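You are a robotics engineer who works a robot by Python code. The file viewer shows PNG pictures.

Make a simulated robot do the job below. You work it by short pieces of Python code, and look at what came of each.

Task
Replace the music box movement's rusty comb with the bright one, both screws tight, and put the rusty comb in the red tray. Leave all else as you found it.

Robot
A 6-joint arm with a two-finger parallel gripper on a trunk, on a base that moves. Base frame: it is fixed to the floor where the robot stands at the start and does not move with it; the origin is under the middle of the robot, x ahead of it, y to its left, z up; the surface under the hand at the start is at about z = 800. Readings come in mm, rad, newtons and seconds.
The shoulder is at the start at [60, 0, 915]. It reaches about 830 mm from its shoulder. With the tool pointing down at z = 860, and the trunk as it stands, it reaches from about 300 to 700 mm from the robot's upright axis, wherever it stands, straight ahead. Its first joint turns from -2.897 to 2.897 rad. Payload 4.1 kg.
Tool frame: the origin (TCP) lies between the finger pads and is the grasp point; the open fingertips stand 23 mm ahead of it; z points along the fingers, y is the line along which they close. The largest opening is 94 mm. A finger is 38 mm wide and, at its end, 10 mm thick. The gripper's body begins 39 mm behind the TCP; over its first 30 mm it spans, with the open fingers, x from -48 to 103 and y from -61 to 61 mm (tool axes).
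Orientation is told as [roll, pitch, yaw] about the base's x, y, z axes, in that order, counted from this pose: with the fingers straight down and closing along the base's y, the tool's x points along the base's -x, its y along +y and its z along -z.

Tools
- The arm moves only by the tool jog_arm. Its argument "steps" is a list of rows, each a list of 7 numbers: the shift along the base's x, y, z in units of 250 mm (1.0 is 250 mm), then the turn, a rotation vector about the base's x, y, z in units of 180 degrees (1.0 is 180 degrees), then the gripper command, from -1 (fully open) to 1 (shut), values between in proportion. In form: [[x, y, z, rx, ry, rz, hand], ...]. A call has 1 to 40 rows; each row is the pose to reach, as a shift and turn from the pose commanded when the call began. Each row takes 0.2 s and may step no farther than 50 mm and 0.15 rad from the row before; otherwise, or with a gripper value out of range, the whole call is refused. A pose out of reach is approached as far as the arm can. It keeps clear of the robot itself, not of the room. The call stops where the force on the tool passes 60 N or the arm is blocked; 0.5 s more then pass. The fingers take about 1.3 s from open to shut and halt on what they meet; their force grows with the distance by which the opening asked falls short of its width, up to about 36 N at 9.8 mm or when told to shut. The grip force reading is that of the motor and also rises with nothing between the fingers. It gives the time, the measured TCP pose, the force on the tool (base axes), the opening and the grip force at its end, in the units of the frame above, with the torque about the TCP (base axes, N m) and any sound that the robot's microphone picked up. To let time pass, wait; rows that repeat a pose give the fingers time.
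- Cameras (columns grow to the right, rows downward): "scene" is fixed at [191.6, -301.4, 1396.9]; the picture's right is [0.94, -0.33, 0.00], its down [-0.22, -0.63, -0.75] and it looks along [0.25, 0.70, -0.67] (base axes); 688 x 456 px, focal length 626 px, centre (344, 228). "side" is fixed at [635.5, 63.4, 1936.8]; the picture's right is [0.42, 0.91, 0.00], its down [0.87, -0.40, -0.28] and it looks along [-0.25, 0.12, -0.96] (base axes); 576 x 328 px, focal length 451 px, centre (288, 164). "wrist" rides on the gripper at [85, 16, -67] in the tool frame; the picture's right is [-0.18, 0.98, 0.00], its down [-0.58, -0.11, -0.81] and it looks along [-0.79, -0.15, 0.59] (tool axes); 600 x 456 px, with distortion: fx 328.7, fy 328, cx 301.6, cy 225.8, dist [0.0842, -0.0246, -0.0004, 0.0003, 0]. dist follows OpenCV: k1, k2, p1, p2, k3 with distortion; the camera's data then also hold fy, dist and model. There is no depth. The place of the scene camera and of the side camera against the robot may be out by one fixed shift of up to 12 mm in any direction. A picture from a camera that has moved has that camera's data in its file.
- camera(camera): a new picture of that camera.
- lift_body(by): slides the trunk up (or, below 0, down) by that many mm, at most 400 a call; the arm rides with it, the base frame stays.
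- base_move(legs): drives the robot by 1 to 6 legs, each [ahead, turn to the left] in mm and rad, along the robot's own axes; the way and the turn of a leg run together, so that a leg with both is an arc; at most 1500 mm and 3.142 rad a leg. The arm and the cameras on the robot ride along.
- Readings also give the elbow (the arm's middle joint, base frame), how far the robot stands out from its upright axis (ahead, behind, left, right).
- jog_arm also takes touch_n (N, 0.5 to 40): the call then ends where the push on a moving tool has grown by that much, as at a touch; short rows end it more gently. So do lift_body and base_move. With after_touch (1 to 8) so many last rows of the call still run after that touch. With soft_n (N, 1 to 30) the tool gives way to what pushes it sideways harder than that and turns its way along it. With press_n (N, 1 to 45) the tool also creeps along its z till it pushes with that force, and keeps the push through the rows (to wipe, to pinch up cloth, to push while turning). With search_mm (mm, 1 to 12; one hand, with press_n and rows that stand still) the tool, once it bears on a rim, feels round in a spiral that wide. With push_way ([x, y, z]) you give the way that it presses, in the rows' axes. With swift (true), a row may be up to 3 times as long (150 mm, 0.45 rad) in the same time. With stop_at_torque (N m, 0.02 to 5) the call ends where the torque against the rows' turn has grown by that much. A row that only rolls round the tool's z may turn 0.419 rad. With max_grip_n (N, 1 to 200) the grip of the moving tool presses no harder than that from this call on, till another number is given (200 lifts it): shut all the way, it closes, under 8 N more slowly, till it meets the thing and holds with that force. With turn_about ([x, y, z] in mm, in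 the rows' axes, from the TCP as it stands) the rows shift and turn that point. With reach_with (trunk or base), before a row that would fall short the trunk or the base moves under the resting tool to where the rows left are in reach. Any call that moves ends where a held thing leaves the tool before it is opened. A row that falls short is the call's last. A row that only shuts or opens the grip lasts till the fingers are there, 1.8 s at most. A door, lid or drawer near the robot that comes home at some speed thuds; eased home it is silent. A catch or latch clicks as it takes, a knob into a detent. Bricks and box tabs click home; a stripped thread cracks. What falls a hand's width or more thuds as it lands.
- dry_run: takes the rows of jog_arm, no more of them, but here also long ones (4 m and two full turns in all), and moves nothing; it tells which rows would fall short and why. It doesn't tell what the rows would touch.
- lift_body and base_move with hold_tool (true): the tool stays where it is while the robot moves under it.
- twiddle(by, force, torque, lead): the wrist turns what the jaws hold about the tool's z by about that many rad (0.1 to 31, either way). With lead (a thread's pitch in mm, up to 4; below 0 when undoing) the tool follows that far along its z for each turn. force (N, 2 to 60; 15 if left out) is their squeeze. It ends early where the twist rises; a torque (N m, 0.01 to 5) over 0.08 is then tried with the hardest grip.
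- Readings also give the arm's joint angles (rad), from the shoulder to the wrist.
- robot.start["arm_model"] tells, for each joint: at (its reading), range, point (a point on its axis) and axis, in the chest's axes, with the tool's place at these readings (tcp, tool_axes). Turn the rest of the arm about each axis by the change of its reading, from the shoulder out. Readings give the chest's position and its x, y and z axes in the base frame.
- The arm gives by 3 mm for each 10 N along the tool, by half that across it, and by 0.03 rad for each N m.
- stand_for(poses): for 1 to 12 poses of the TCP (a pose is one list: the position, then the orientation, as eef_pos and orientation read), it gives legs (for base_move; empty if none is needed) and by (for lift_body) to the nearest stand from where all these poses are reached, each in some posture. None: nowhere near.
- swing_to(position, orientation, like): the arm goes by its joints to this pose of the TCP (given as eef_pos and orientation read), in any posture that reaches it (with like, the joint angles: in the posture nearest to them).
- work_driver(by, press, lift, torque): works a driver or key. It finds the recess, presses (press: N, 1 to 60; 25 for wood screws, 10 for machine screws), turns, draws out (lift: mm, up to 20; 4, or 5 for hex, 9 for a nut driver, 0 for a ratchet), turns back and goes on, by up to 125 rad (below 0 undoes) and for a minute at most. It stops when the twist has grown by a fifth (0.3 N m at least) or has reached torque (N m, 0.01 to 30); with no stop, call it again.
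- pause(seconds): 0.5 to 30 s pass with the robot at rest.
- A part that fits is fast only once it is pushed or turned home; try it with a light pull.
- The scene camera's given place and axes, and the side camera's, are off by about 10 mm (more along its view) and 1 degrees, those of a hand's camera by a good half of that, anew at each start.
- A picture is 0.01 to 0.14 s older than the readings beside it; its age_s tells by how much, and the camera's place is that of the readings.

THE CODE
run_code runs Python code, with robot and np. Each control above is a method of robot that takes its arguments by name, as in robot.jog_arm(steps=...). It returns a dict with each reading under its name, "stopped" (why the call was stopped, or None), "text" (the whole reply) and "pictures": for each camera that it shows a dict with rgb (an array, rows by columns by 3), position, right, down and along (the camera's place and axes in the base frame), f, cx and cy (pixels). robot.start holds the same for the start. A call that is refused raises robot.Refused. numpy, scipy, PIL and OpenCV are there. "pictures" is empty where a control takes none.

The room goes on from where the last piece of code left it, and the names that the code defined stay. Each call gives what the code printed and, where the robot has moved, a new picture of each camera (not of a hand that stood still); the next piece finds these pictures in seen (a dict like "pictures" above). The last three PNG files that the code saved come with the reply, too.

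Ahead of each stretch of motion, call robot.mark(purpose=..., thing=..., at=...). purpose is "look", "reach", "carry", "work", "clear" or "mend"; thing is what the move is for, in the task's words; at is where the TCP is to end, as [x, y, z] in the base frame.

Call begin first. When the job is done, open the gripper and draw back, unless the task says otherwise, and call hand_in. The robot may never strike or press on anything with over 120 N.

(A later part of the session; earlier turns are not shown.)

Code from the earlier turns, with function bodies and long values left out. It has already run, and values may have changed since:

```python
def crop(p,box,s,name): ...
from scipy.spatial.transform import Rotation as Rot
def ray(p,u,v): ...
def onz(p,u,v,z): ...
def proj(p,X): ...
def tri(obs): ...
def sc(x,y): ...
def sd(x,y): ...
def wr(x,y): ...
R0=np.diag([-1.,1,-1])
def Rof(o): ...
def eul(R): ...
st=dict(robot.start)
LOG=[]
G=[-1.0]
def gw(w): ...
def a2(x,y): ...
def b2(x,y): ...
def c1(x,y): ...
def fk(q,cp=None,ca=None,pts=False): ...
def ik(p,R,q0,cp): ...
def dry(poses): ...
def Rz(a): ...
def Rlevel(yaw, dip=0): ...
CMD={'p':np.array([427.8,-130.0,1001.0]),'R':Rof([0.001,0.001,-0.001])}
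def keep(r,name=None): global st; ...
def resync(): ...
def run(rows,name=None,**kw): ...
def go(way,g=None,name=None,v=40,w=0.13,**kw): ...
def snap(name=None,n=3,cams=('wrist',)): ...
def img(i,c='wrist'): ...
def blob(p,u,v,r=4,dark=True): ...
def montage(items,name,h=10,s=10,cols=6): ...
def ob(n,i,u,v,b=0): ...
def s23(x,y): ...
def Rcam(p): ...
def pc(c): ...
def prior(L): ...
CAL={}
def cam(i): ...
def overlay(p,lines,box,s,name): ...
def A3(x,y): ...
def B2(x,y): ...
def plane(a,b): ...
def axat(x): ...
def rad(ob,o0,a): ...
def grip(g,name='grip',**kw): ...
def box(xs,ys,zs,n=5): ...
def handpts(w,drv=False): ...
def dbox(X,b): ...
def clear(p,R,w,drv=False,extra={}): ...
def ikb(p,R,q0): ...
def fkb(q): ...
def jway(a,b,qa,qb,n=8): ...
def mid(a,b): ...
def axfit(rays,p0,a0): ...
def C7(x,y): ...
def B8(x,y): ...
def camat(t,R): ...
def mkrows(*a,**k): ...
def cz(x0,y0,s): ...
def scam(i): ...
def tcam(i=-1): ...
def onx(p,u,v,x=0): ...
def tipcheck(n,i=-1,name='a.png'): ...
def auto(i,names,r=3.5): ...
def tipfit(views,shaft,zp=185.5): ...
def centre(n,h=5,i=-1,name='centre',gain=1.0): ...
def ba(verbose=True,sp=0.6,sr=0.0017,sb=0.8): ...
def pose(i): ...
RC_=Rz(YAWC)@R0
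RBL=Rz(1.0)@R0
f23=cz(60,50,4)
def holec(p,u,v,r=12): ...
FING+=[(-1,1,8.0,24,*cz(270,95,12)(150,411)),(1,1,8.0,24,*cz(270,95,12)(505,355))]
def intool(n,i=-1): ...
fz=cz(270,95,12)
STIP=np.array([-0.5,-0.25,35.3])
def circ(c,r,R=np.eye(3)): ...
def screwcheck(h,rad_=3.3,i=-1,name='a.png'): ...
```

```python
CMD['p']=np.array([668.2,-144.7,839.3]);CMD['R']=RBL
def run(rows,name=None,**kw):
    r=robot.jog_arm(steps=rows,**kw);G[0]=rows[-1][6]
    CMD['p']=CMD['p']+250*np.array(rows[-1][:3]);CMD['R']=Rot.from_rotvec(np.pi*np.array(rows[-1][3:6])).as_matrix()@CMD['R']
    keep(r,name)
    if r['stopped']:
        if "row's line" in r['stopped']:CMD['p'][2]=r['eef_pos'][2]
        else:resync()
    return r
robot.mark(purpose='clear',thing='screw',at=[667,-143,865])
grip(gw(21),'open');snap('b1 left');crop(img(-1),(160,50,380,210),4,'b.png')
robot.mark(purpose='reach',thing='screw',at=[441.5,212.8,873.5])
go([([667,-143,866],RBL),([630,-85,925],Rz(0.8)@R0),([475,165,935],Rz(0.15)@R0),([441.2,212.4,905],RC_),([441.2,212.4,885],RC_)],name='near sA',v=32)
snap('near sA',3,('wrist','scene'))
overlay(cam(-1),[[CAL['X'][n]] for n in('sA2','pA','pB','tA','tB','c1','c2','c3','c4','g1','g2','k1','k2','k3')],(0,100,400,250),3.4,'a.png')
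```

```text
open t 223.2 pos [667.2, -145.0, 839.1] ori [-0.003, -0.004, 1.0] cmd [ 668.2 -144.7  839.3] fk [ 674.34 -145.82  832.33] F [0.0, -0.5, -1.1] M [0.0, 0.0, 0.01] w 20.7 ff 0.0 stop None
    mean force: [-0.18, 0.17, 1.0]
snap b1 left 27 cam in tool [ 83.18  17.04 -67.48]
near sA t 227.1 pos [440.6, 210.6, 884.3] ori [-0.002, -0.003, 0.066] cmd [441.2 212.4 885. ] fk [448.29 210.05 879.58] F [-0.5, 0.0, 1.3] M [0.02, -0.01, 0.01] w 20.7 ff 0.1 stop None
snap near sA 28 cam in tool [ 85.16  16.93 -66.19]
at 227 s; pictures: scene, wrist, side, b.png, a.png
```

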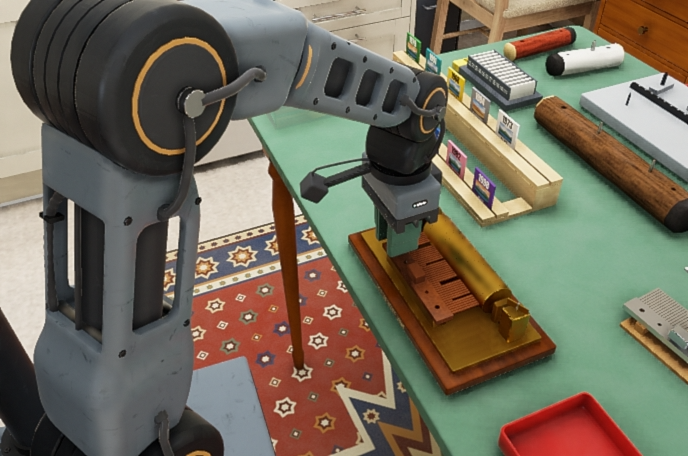

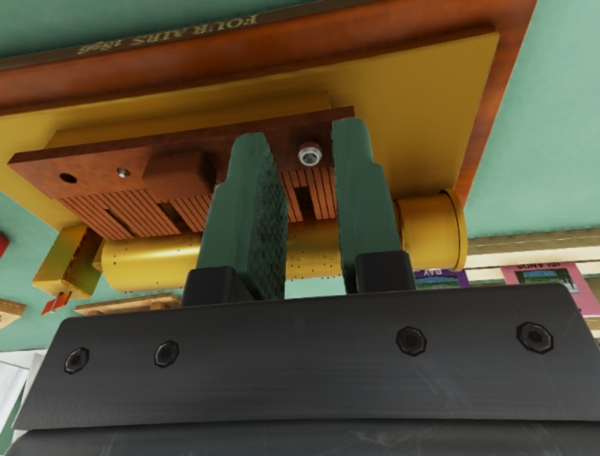

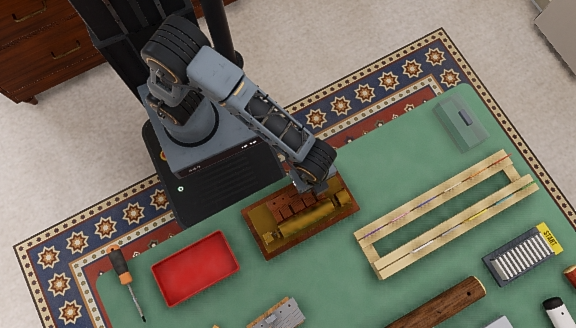

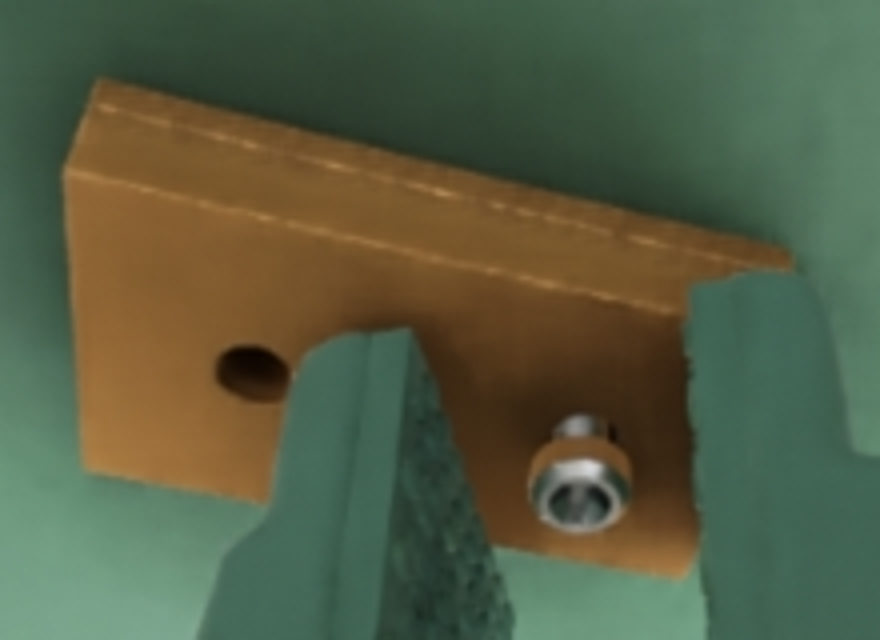

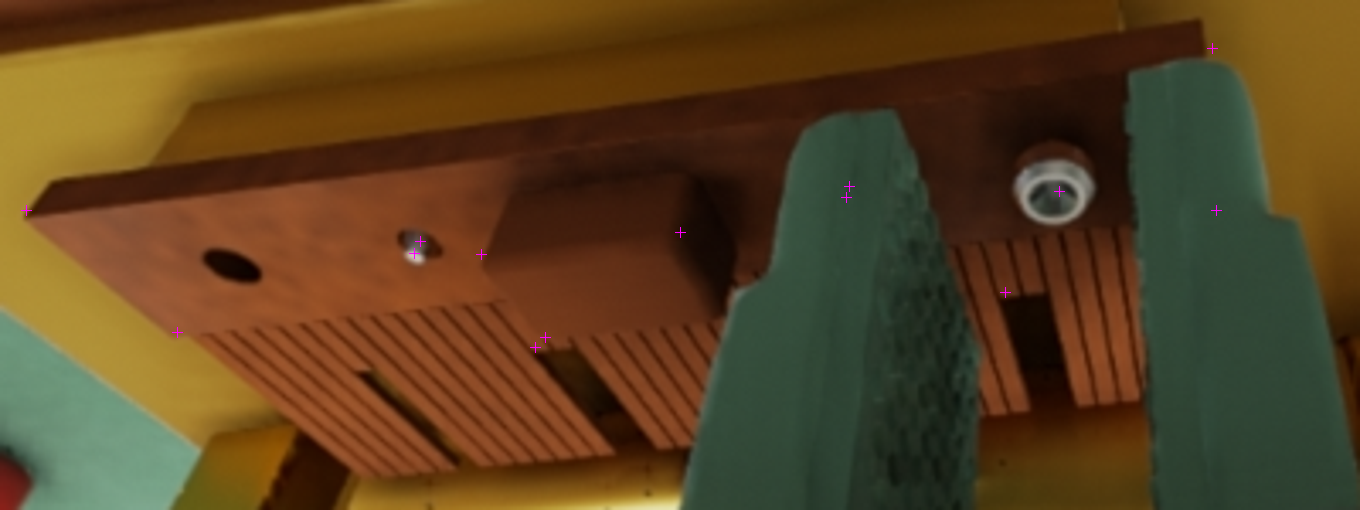

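```python
f28=cz(0,100,3.4)
for n,q in dict(sA2=(1054,198),tB=(415,257),pB=(420,245),c1=(25,216),g1=(1000,297),g2=(533,351)).items():ob(n,28,*f28(*q))
ob('mp3',28,500.2,32.3)
ba(['sA2','sB2','mp3'],sb=0.3)
t,R=pose(28);d=CAL['X']['sA2']-R@[0,0,19.6]-t;print(t,d)
if np.hypot(*d[:2])<3:
    go([(CMD['p']+[d[0],d[1],-3],RC_),(CMD['p']+d,RC_)],name='at sA',v=5);snap('at sA');crop(img(-1),(290,160,360,210),10,'b.png')
    robot.mark(purpose='work',thing='screw',at=[441.4,212.6,881])
    r=robot.twiddle(by=-31,force=15,lead=-0.8);keep(r,'twiddle A');print(r['joint angles']);resync()
    snap('tw A',3,('wrist','scene'));del LOG[-1]['cmd'];CMD['p']=prior(LOG[-1])[0];crop(img(-1),(240,100,390,230),8,'a.png')
```

```text
cost 70.1 C [ 83.24  14.56 -65.01] +- [0.27 0.14 0.57] rot [-0.05 -0.39 -0.46] f [-0.08  0.29  0.41] scene [ 4.52 -3.69 -7.96  0.47 -0.69  1.29] bias [ 0.06 -0.01] +- [0.15 0.16] rms 0.17 0.33 0.26
big [(('g1', 21), [-1.4, 0.1])] []
mp3 [420.27 281.38 824.36] +- [0.46 0.62 0.94]
sA2 [441.79 212.8  854.11] +- [0.35 0.35 0.68]
sB2 [447.76 109.03 853.96] +- [0.36 0.28 0.69]
[440.1  211.92 884.43] [  1.61   0.92 -10.72]
at sA t 228.1 pos [441.7, 212.4, 874.1] ori [-0.002, -0.001, 0.066] cmd [442.81 213.32 874.28] fk [449.82 210.96 868.72] F [-0.5, 0.0, 0.3] M [0.0, -0.01, -0.01] w 20.7 ff 0.0 stop None
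snap at sA 29 cam in tool [ 84.8   16.8  -65.92]
twiddle A t 267.3 pos [440.9, 212.2, 881.1] ori [-0.002, 0.007, -3.056] cmd [442.81 213.32 874.28] fk [449.13 210.73 876.29] F [-0.4, -0.5, 0.0] M [0.0, 0.02, 0.05] w 7.9 ff 25.6 stop it has come off its thread and is still held
    fingers rolled: -18.85
    strokes: 7
    stopped: it has come off its thread and is still held
[-0.572, 0.185, 0.0, 1.988, 0.003, 0.969, -2.656]
snap tw A 30 cam in tool [ 84.68  14.01 -68.04]
at 267 s; pictures: scene, wrist, side, b.png, a.png
```

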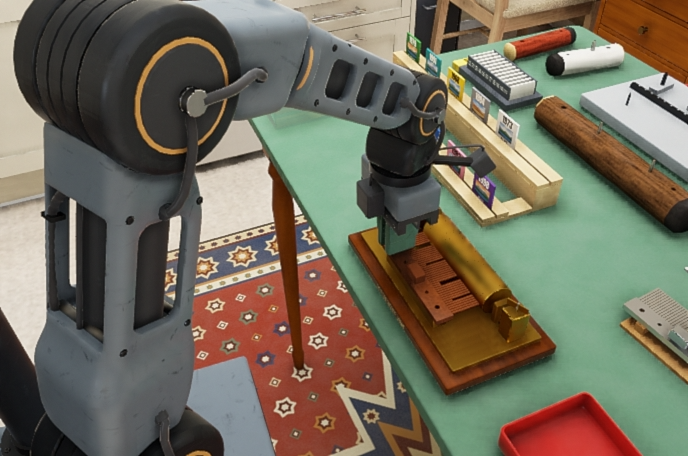

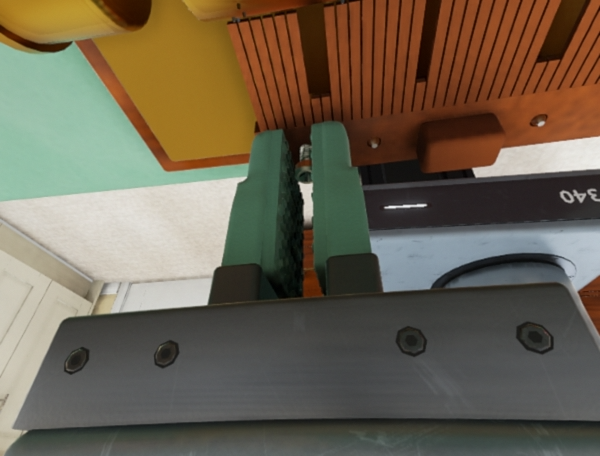

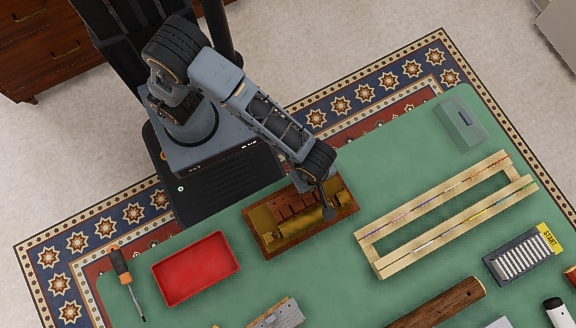

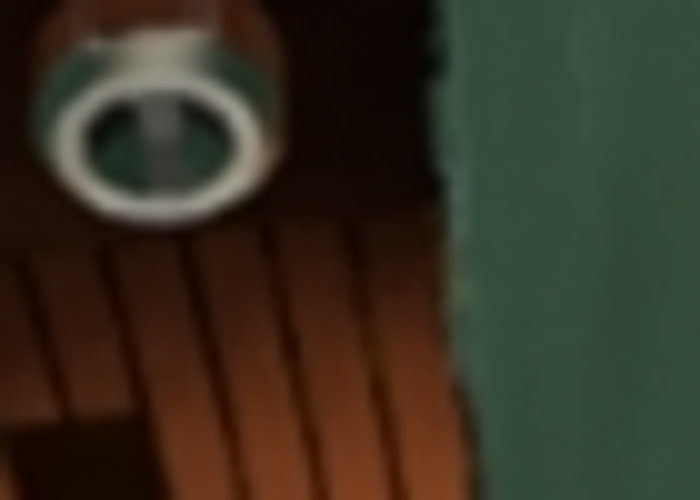

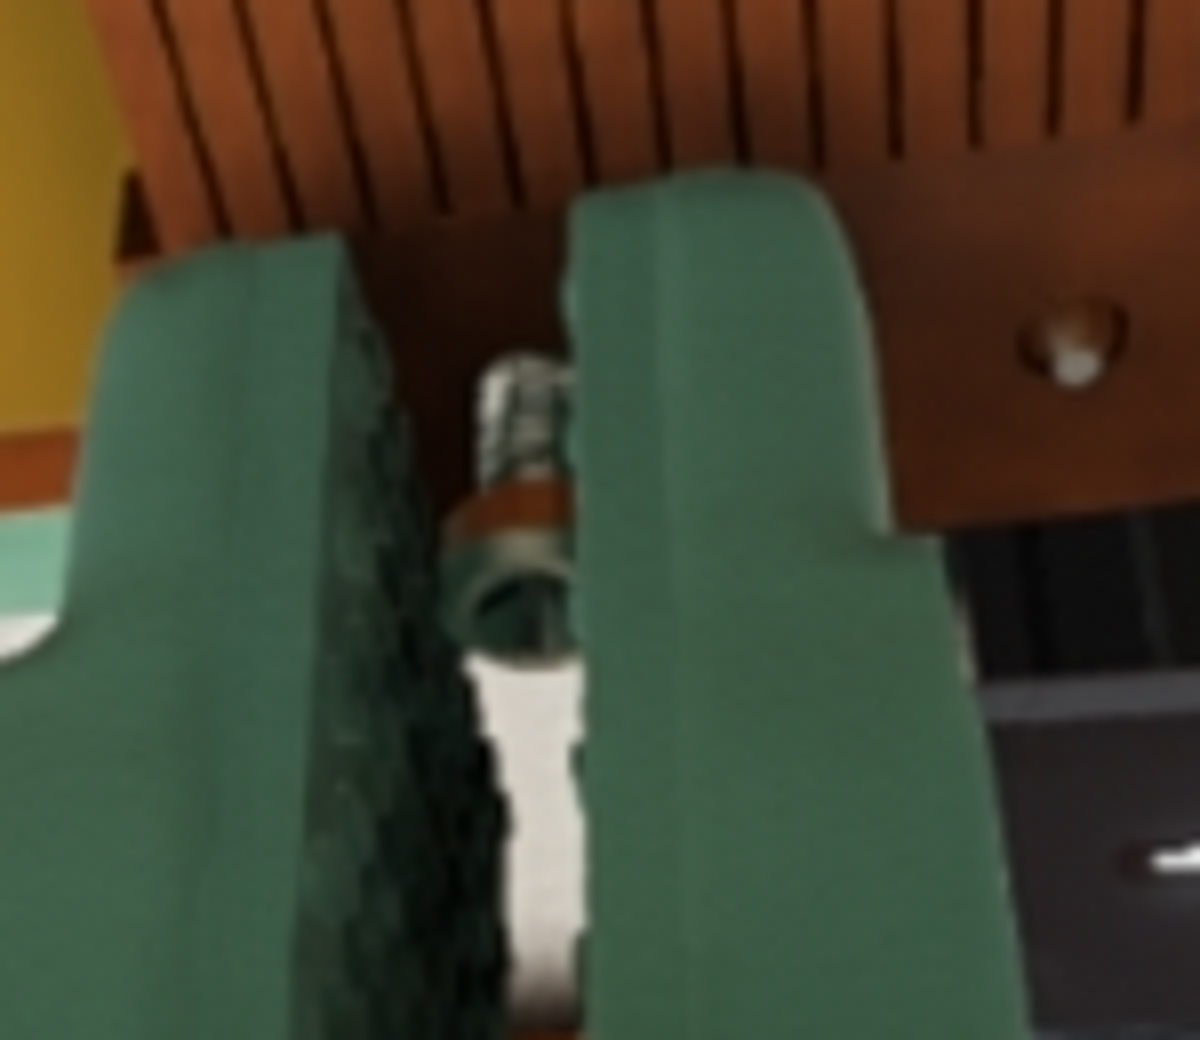

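```python
b2=CAL['X']['b2'];tg=b2[:2]+[0.5,-0.6]
robot.mark(purpose='carry',thing='screw',at=[tg[0],tg[1],839.3])
p=CMD['p']
rows=mkrows([(p+[0,0,12],None)],1.0,6,0.14,CMD['p'].copy(),CMD['R'].copy(),False)
rows2=mkrows([(p+[0,0,12],None),(p+[0,0,45],None),([485,140,945],Rz(2.65)@R0),([655,-135,905],Rz(1.2)@R0),([*tg,872],RBL),([*tg,850.3],RBL)],1.0,30,0.14,CMD['p'].copy(),CMD['R'].copy())
rows=rows+rows2[1:];t=robot.dry_run(steps=rows)['text'];print(len(rows),t)
run(rows,'near b2',max_grip_n=25);snap('near b2')
f25=cz(160,30,5);f26=cz(160,50,5)
ob('bc1',25,*f25(129,604));ob('bc1',26,*f26(107,588));ob('bc2',24,*s23(450,96));ob('bc2',25,*f25(110,232));ob('bc2',26,*f26(86,216));ob('bc3',24,*s23(464,59));ob('bc3',25,*f25(152,129));ob('bc3',26,*f26(129,99))
ba(['b1','b2'],sb=0.3)
overlay(cam(-1),[[CAL['X'][n]] for n in('b1','b2','bc1','bc2','bc3')],(220,50,440,210),5,'b.png')
screwcheck('b2')
```

```text
22 every row is in reach
near b2 t 272.2 pos [684.7, -171.1, 851.2] ori [-0.004, -0.006, 1.001] cmd [ 683.93 -170.37  850.3 ] fk [ 692.34 -172.28  842.27] F [0.5, -0.5, 0.1] M [0.0, 0.0, -0.03] w 7.9 ff 25.9 stop None
snap near b2 31 cam in tool [ 82.92  17.26 -65.67]
cost 72.8 C [ 83.25  14.55 -65.  ] +- [0.27 0.14 0.57] rot [-0.05 -0.39 -0.46] f [-0.08  0.29  0.42] scene [ 4.45 -3.68 -7.81  0.46 -0.68  1.3 ] bias [ 0.07 -0.01] +- [0.15 0.16] rms 0.17 0.33 0.26
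big [(('g1', 21), [-1.4, 0.1])] []
b1 [ 667.66 -144.22  811.87] +- [0.47 0.37 0.75]
b2 [ 683.47 -169.75  811.88] +- [0.53 0.36 0.79]
pose [ 684.52 -170.03  850.49] cmd [ 683.93 -170.37  850.3 ] lean [6.14 4.87] tip-hole [1.75 0.18 3.31]
at 272 s; pictures: scene, wrist, side, b.png, a.png
```

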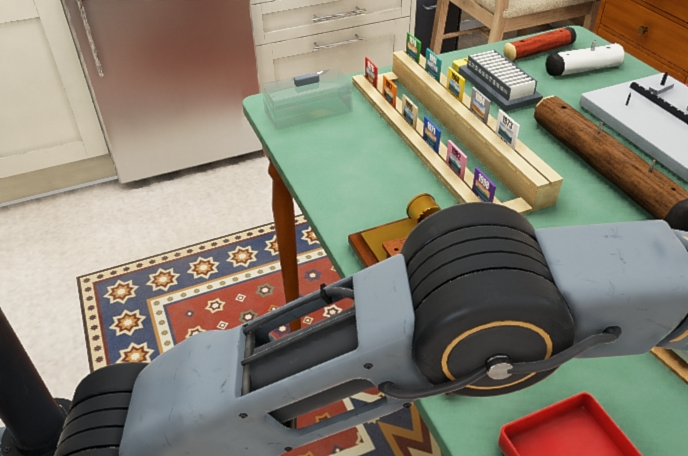

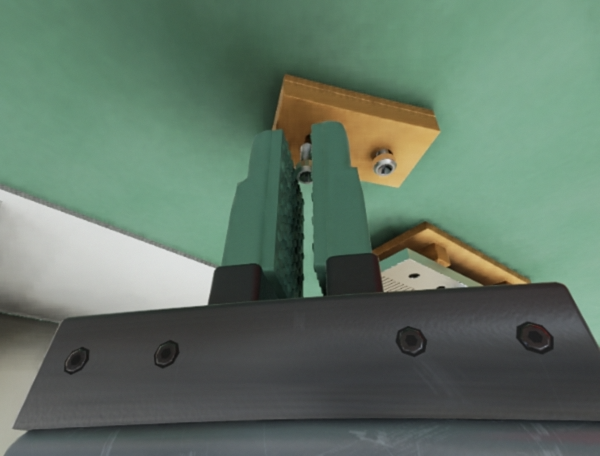

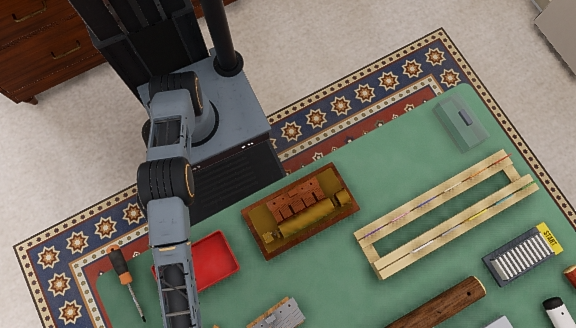

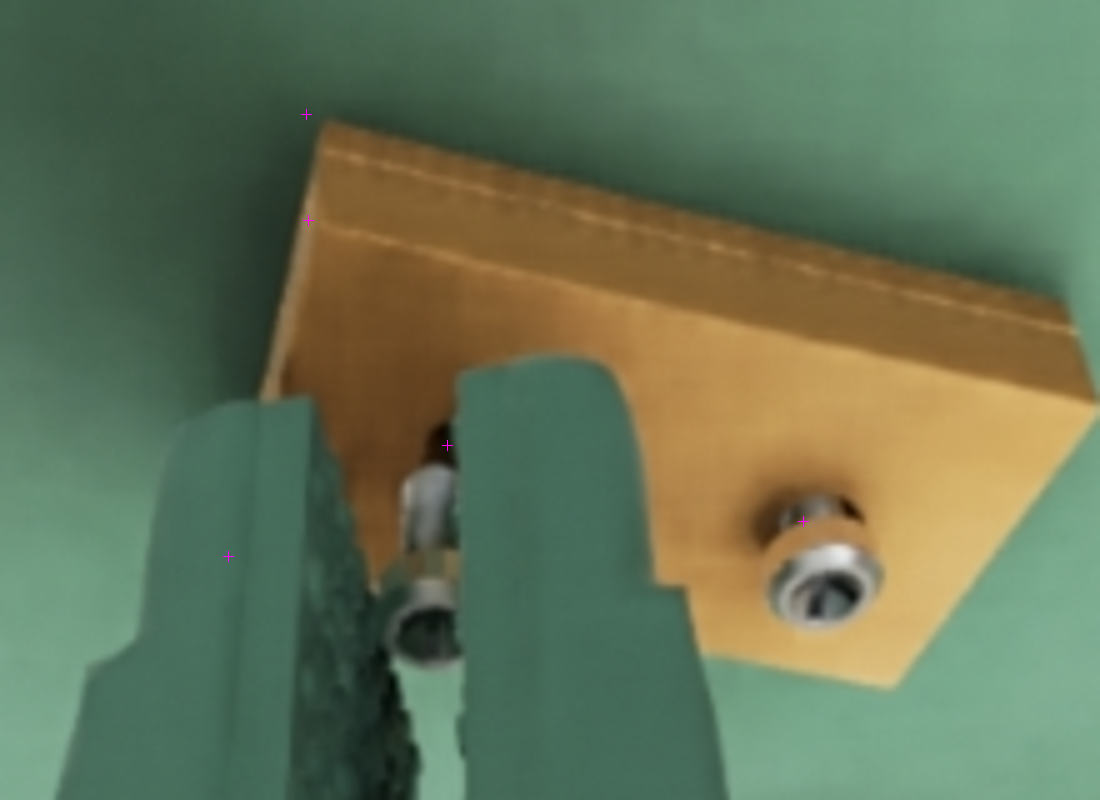

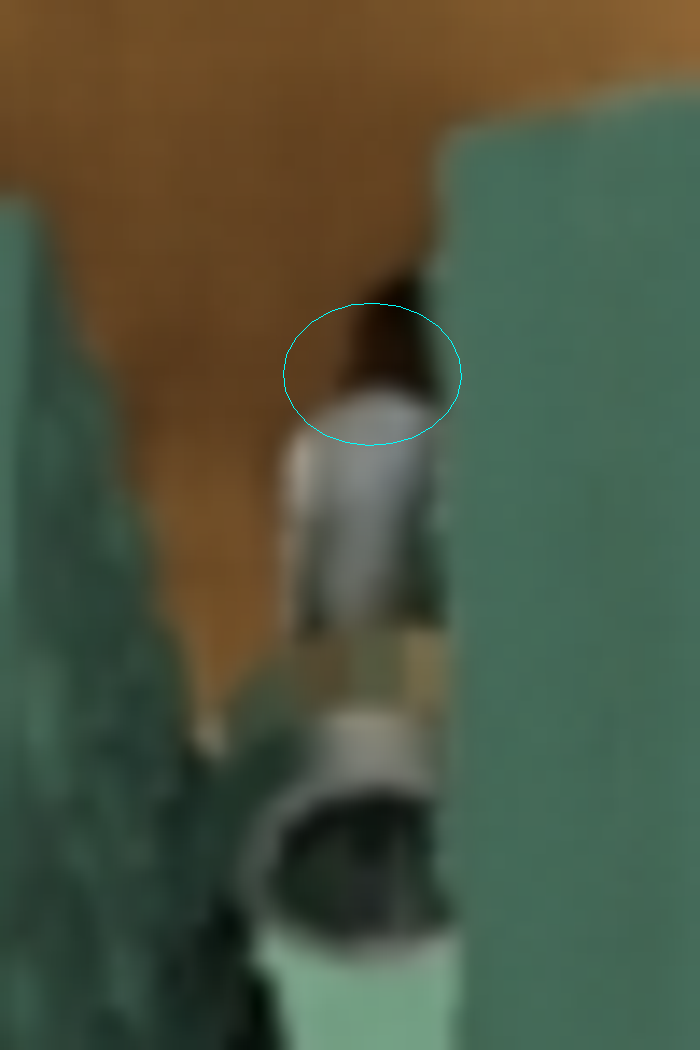

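```python
f31=cz(220,50,5);f27=cz(160,50,4)
ob('bc2',31,*f31(315,220));ob('bc3',31,*f31(327,119));ob('bc4',31,*f31(1102,405));ob('bc5',31,*f31(1064,300));ob('bc6',31,*f31(893,690))
ob('bc4',24,*s23(810,191));ob('bc5',24,*s23(805,153));ob('bc4',25,*f25(978,441));ob('bc5',25,*f25(965,340));ob('bc4',26,*f26(1008,424));ob('bc5',26,*f26(993,314))
ob('bc6',27,*f27(684,578));ob('bc1',27,*f27(82,470));ob('bc2',27,*f27(64,171));ob('bc3',27,*f27(99,79));ob('bc5',27,*f27(790,250))
ba(['b1','b2','bc3','bc5'],sb=0.3)
STIP=np.array([-0.8,-0.3,35.3])
e=screwcheck('b2',31,-1,'c.png')
go([(CMD['p']-[e[0],e[1],1.0],RBL)],name='corr');snap('near b2b')
overlay(cam(-1),[[CAL['X'][n]] for n in('b1','b2','bc2','bc3','bc4','bc5','bc6')],(220,50,440,210),5,'b.png');screwcheck('b2')
```

```text
cost 82.3 C [ 83.23  14.57 -65.  ] +- [0.27 0.14 0.57] rot [-0.05 -0.41 -0.45] f [-0.08  0.29  0.42] scene [ 4.26 -3.52 -7.75  0.44 -0.64  1.28] bias [ 0.04 -0.04] +- [0.14 0.16] rms 0.17 0.33 0.27
big [(('g1', 21), [-1.4, 0.1])] []
b1 [ 667.52 -144.27  812.1 ] +- [0.41 0.35 0.71]
b2 [ 683.3  -169.78  812.14] +- [0.48 0.33 0.75]
bc3 [ 676.67 -190.94  801.35] +- [0.71 0.36 1.21]
bc5 [ 646.11 -139.97  799.59] +- [0.46 0.69 1.22]
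pose [ 685.21 -170.18  849.74] cmd [ 683.93 -170.37  850.3 ] lean [6.77 3.58] tip-hole [2.83 0.24 2.31]
corr t 272.8 pos [682.1, -171.5, 849.3] ori [-0.004, -0.008, 1.001] cmd [ 681.1  -170.61  849.3 ] fk [ 689.21 -172.56  841.81] F [-0.7, -0.3, 0.2] M [0.01, -0.06, 0.0] w 7.9 ff 25.1 stop None
snap near b2b 32 cam in tool [ 83.07  16.96 -66.44]
pose [ 681.82 -170.47  849.08] cmd [ 681.1  -170.61  849.3 ] lean [6.97 5.22] tip-hole [-0.55  0.01  1.65]
at 273 s; pictures: scene, wrist, side, c.png, b.png, a.png
```

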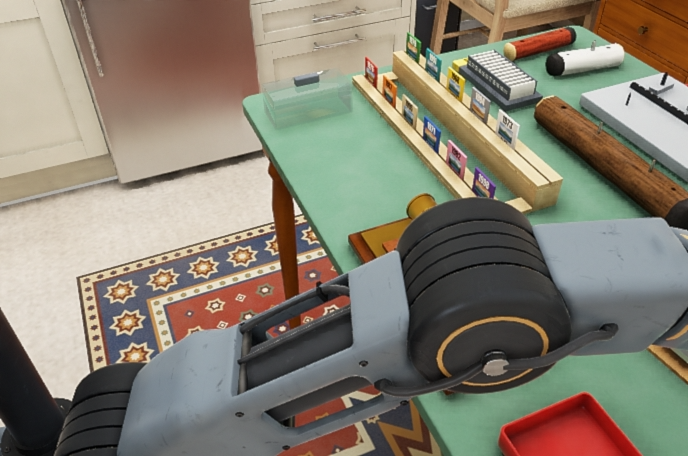

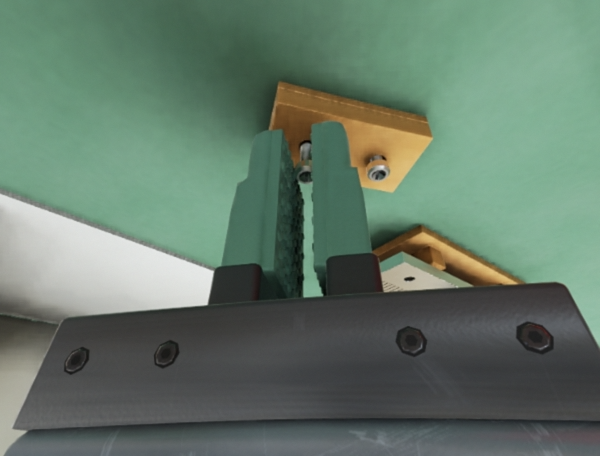

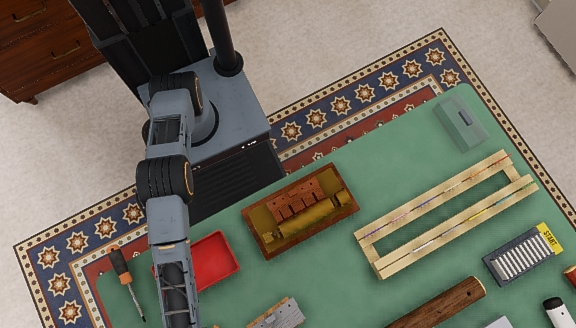

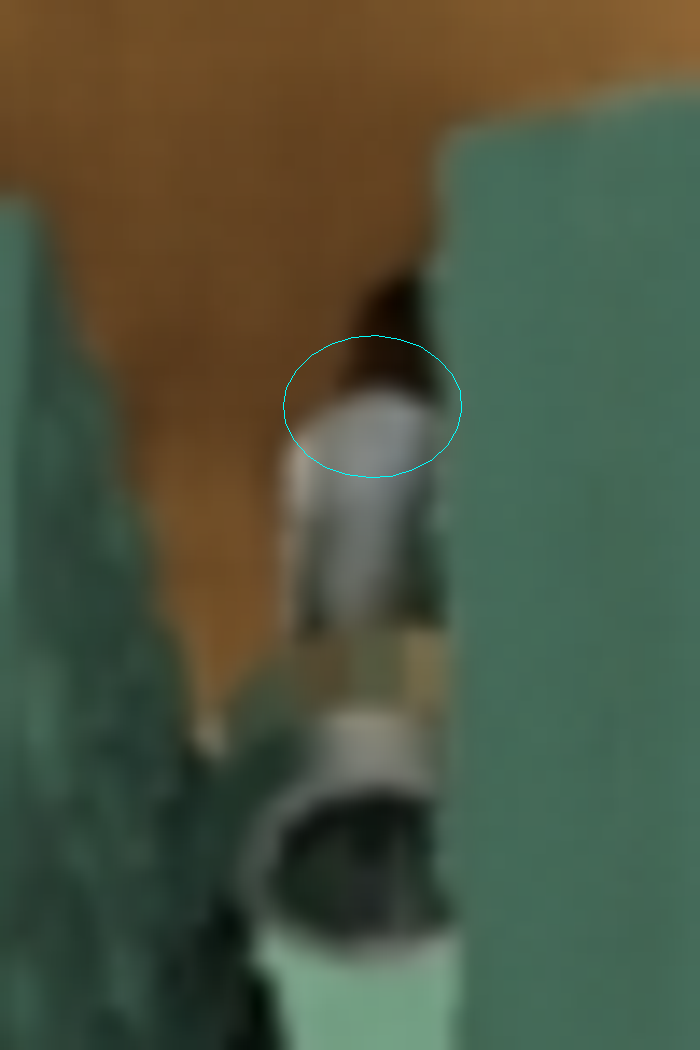

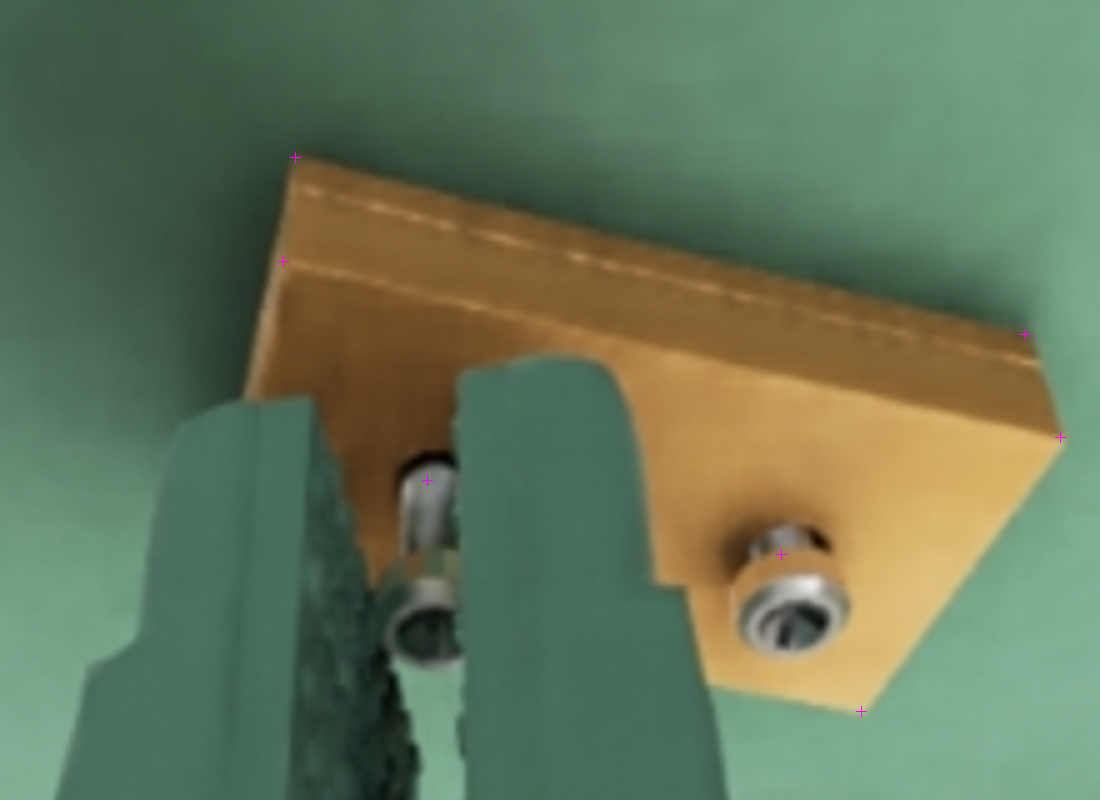

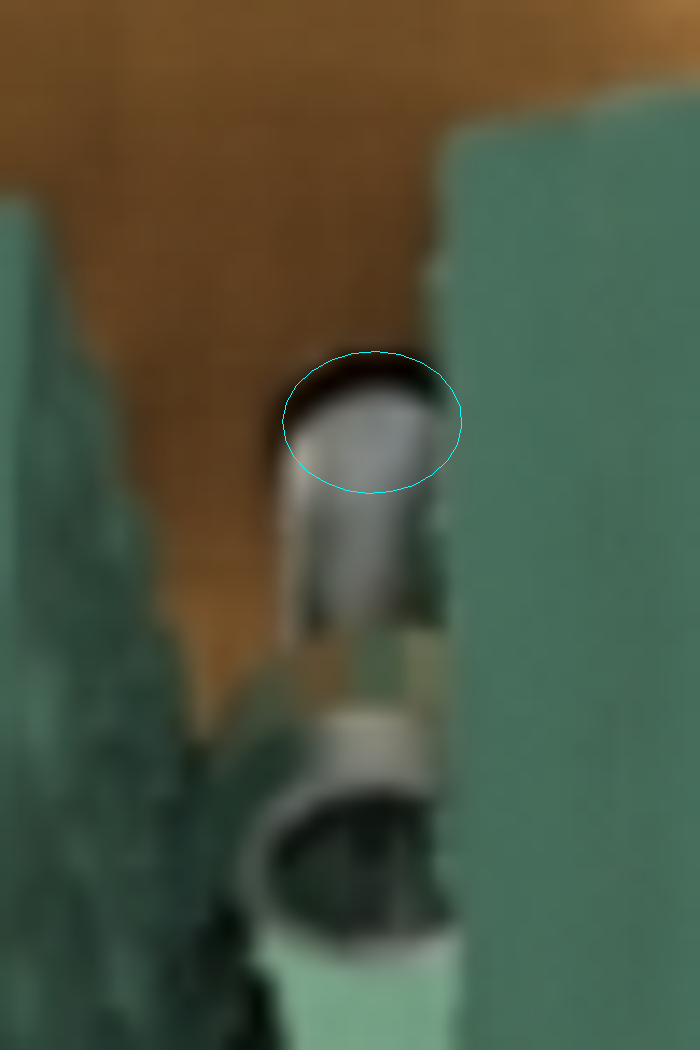

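```python
p=CMD['p']+[0.2,0.25,-0.5]
r=go([(p,RBL),([p[0],p[1],837.8],RBL)],name='into b2',v=1.5,touch_n=2)
snap('in b2')
if st['eef_pos'][2]<841.5:
    robot.mark(purpose='clear',thing='screw',at=[681,-169,866])
    grip(gw(21),'open');snap('b2 left');crop(img(-1),(220,60,440,220),5,'b.png')
    robot.mark(purpose='reach',thing='rusty comb',at=[444.7,161,875.3])
    rows=mkrows([([681,-169,866],RBL),([640,-110,925],Rz(0.8)@R0),([478,118,935],Rz(0.15)@R0),([445,161,910],RC_),([445,161,893],RC_)],gw(38),32,0.14,CMD['p'].copy(),CMD['R'].copy())
    for k in range(3):rows[k][6]=gw(21)
    run(rows,'over boss');snap('over boss',3,('wrist','scene'))
    overlay(cam(-1),[[CAL['X'][n]] for n in('pA','pB','tA','tB','c1','c2','c3','c4','g1','g2','k1','k2','k3','mp2','mp3')],(0,0,600,250),2.3,'a.png')
```

```text
into b2 t 275.4 pos [681.7, -171.4, 838.6] ori [-0.004, -0.008, 1.001] cmd [ 681.3  -170.36  837.8 ] fk [ 689.29 -172.45  832.56] F [0.3, 0.3, 1.6] M [0.02, -0.01, -0.02] w 7.9 ff 25.7 stop stopped in row 9: the force on the tool changed by as much as was asked; the commanded pose now lies on the row's line, as far along as the tool got
    stopped in row 9: the force on the tool changed by as much as was asked; the commanded pose now lies on the row's line, as far along as the tool got
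snap in b2 33 cam in tool [ 84.32  16.51 -67.14]
open t 276.2 pos [680.3, -171.3, 839.0] ori [-0.004, -0.008, 1.001] cmd [ 681.3  -170.36  838.6 ] fk [ 688.56 -172.43  831.95] F [-0.2, 0.0, 0.3] M [0.0, 0.0, 0.01] w 21.0 ff 0.1 stop None
    mean force: [0.15, -0.26, 0.76]
snap b2 left 34 cam in tool [ 83.61  16.13 -67.04]
over boss t 279.9 pos [446.1, 160.4, 892.6] ori [-0.004, -0.007, 0.063] cmd [445. 161. 893.] fk [453.76 159.18 887.53] F [0.1, -0.2, -0.1] M [0.02, 0.0, -0.02] w 38.0 ff 0.0 stop None
snap over boss 35 cam in tool [ 84.78  17.43 -67.67]
at 280 s; pictures: scene, wrist, side, b.png, a.png
```

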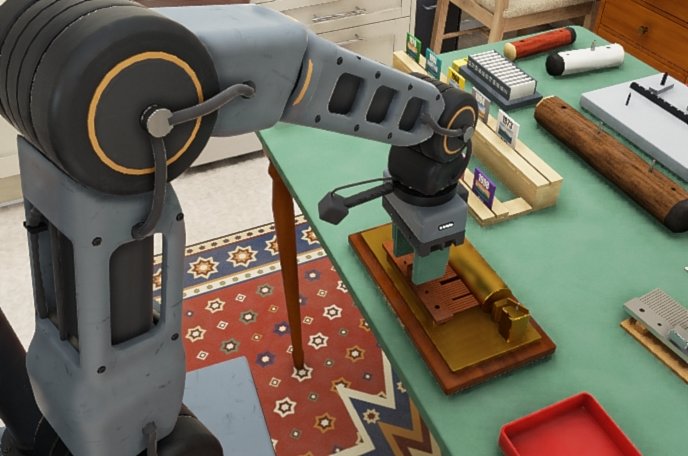

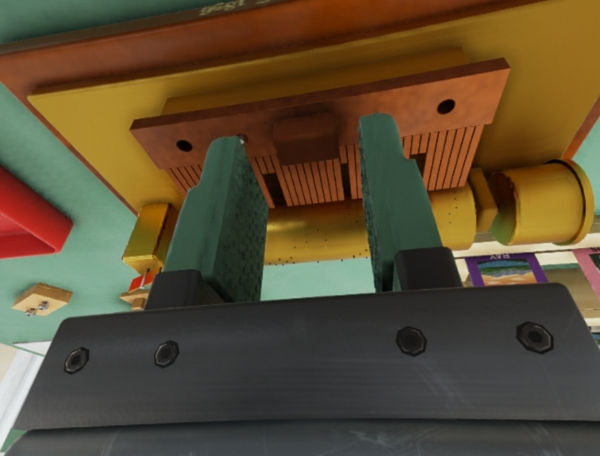

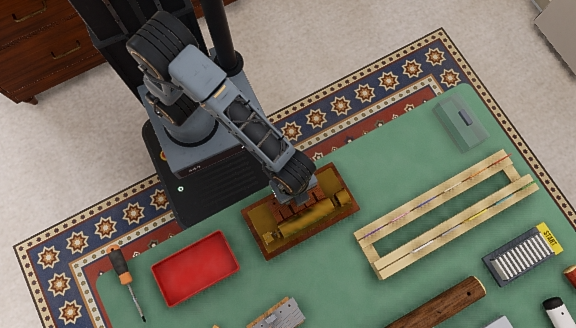

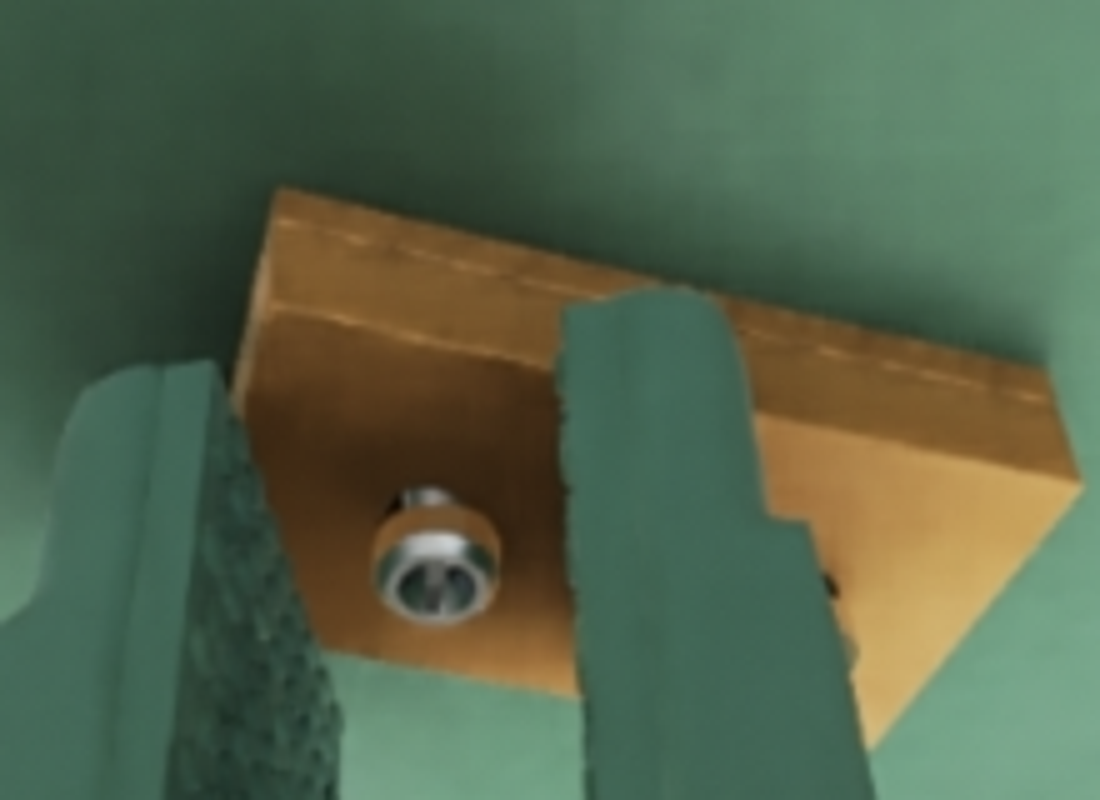

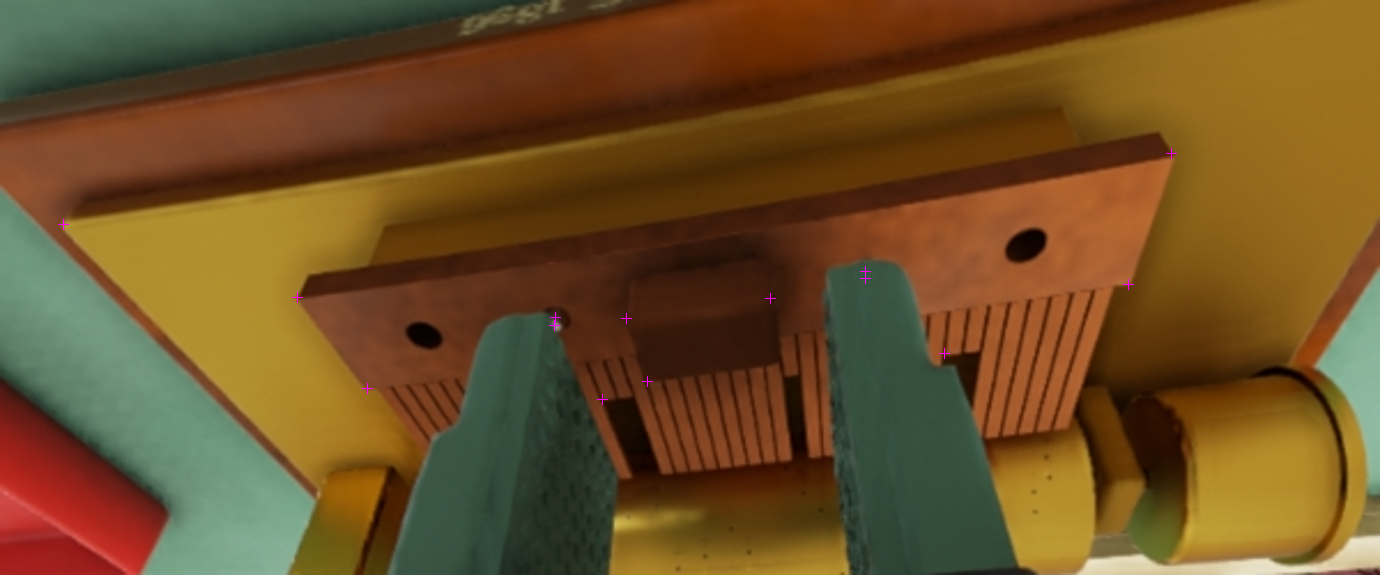

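```python
for n,q in dict(c1=(298,297),c2=(1174,155),c4=(1128,285),g1=(945,356),g2=(603,402),mp2=(62,224)).items():ob(n,35,*s23(*q))
ob('hB',35,*holec(img(35),*s23(423,335),12));ob('hA',35,*holec(img(35),*s23(1026,245),13));ob('hB',28,*holec(img(28),*f28(232,266),12))
RG_=Rof([0.003,0.005,0.055])
go([([444.2,160.9,884],RG_),([444.2,160.9,875.6],RG_)],name='at boss',v=8);snap('boss open')
grip(1,'grip comb',max_grip_n=200);snap('boss shut')
robot.mark(purpose='carry',thing='rusty comb',at=[485.5,-130,837])
go([(CMD['p']+[0,0,16],None)],name='lift comb',v=4,touch_n=12);snap('rusty lifted',3,('wrist','scene'))
crop(img(-3),(0,50,600,250),2.3,'a.png');crop(img(-2),(0,50,600,250),2.3,'b.png');crop(img(-1),(0,0,600,250),2.3,'c.png')
```

```text
at boss t 280.9 pos [446.1, 161.5, 875.5] ori [-0.001, 0.0, 0.056] cmd [444.2 160.9 875.6] fk [453.04 159.3  870.9 ] F [0.8, -0.5, -0.1] M [-0.01, 0.01, 0.01] w 38.0 ff 0.0 stop None
snap boss open 36 cam in tool [ 85.26  17.33 -66.82]
grip comb t 281.9 pos [445.9, 160.9, 875.1] ori [-0.001, -0.001, 0.056] cmd [444.2 160.9 875.6] fk [452.32 159.   870.02] F [-0.4, 0.0, 0.5] M [-0.04, -0.01, 0.02] w 23.7 ff 35.9 stop None
    mean force: [0.08, 0.0, 0.12]
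snap boss shut 37 cam in tool [ 85.17  16.03 -67.7 ]
lift comb t 283.3 pos [445.1, 160.4, 891.1] ori [-0.001, 0.0, 0.056] cmd [444.2 160.9 891.6] fk [452.28 158.95 886.59] F [-0.1, 0.1, -2.8] M [0.01, 0.03, -0.01] w 23.7 ff 35.6 stop None
snap rusty lifted 38 cam in tool [ 85.5   16.54 -67.42]
at 283 s; pictures: scene, wrist, side, a.png, b.png, c.png
```

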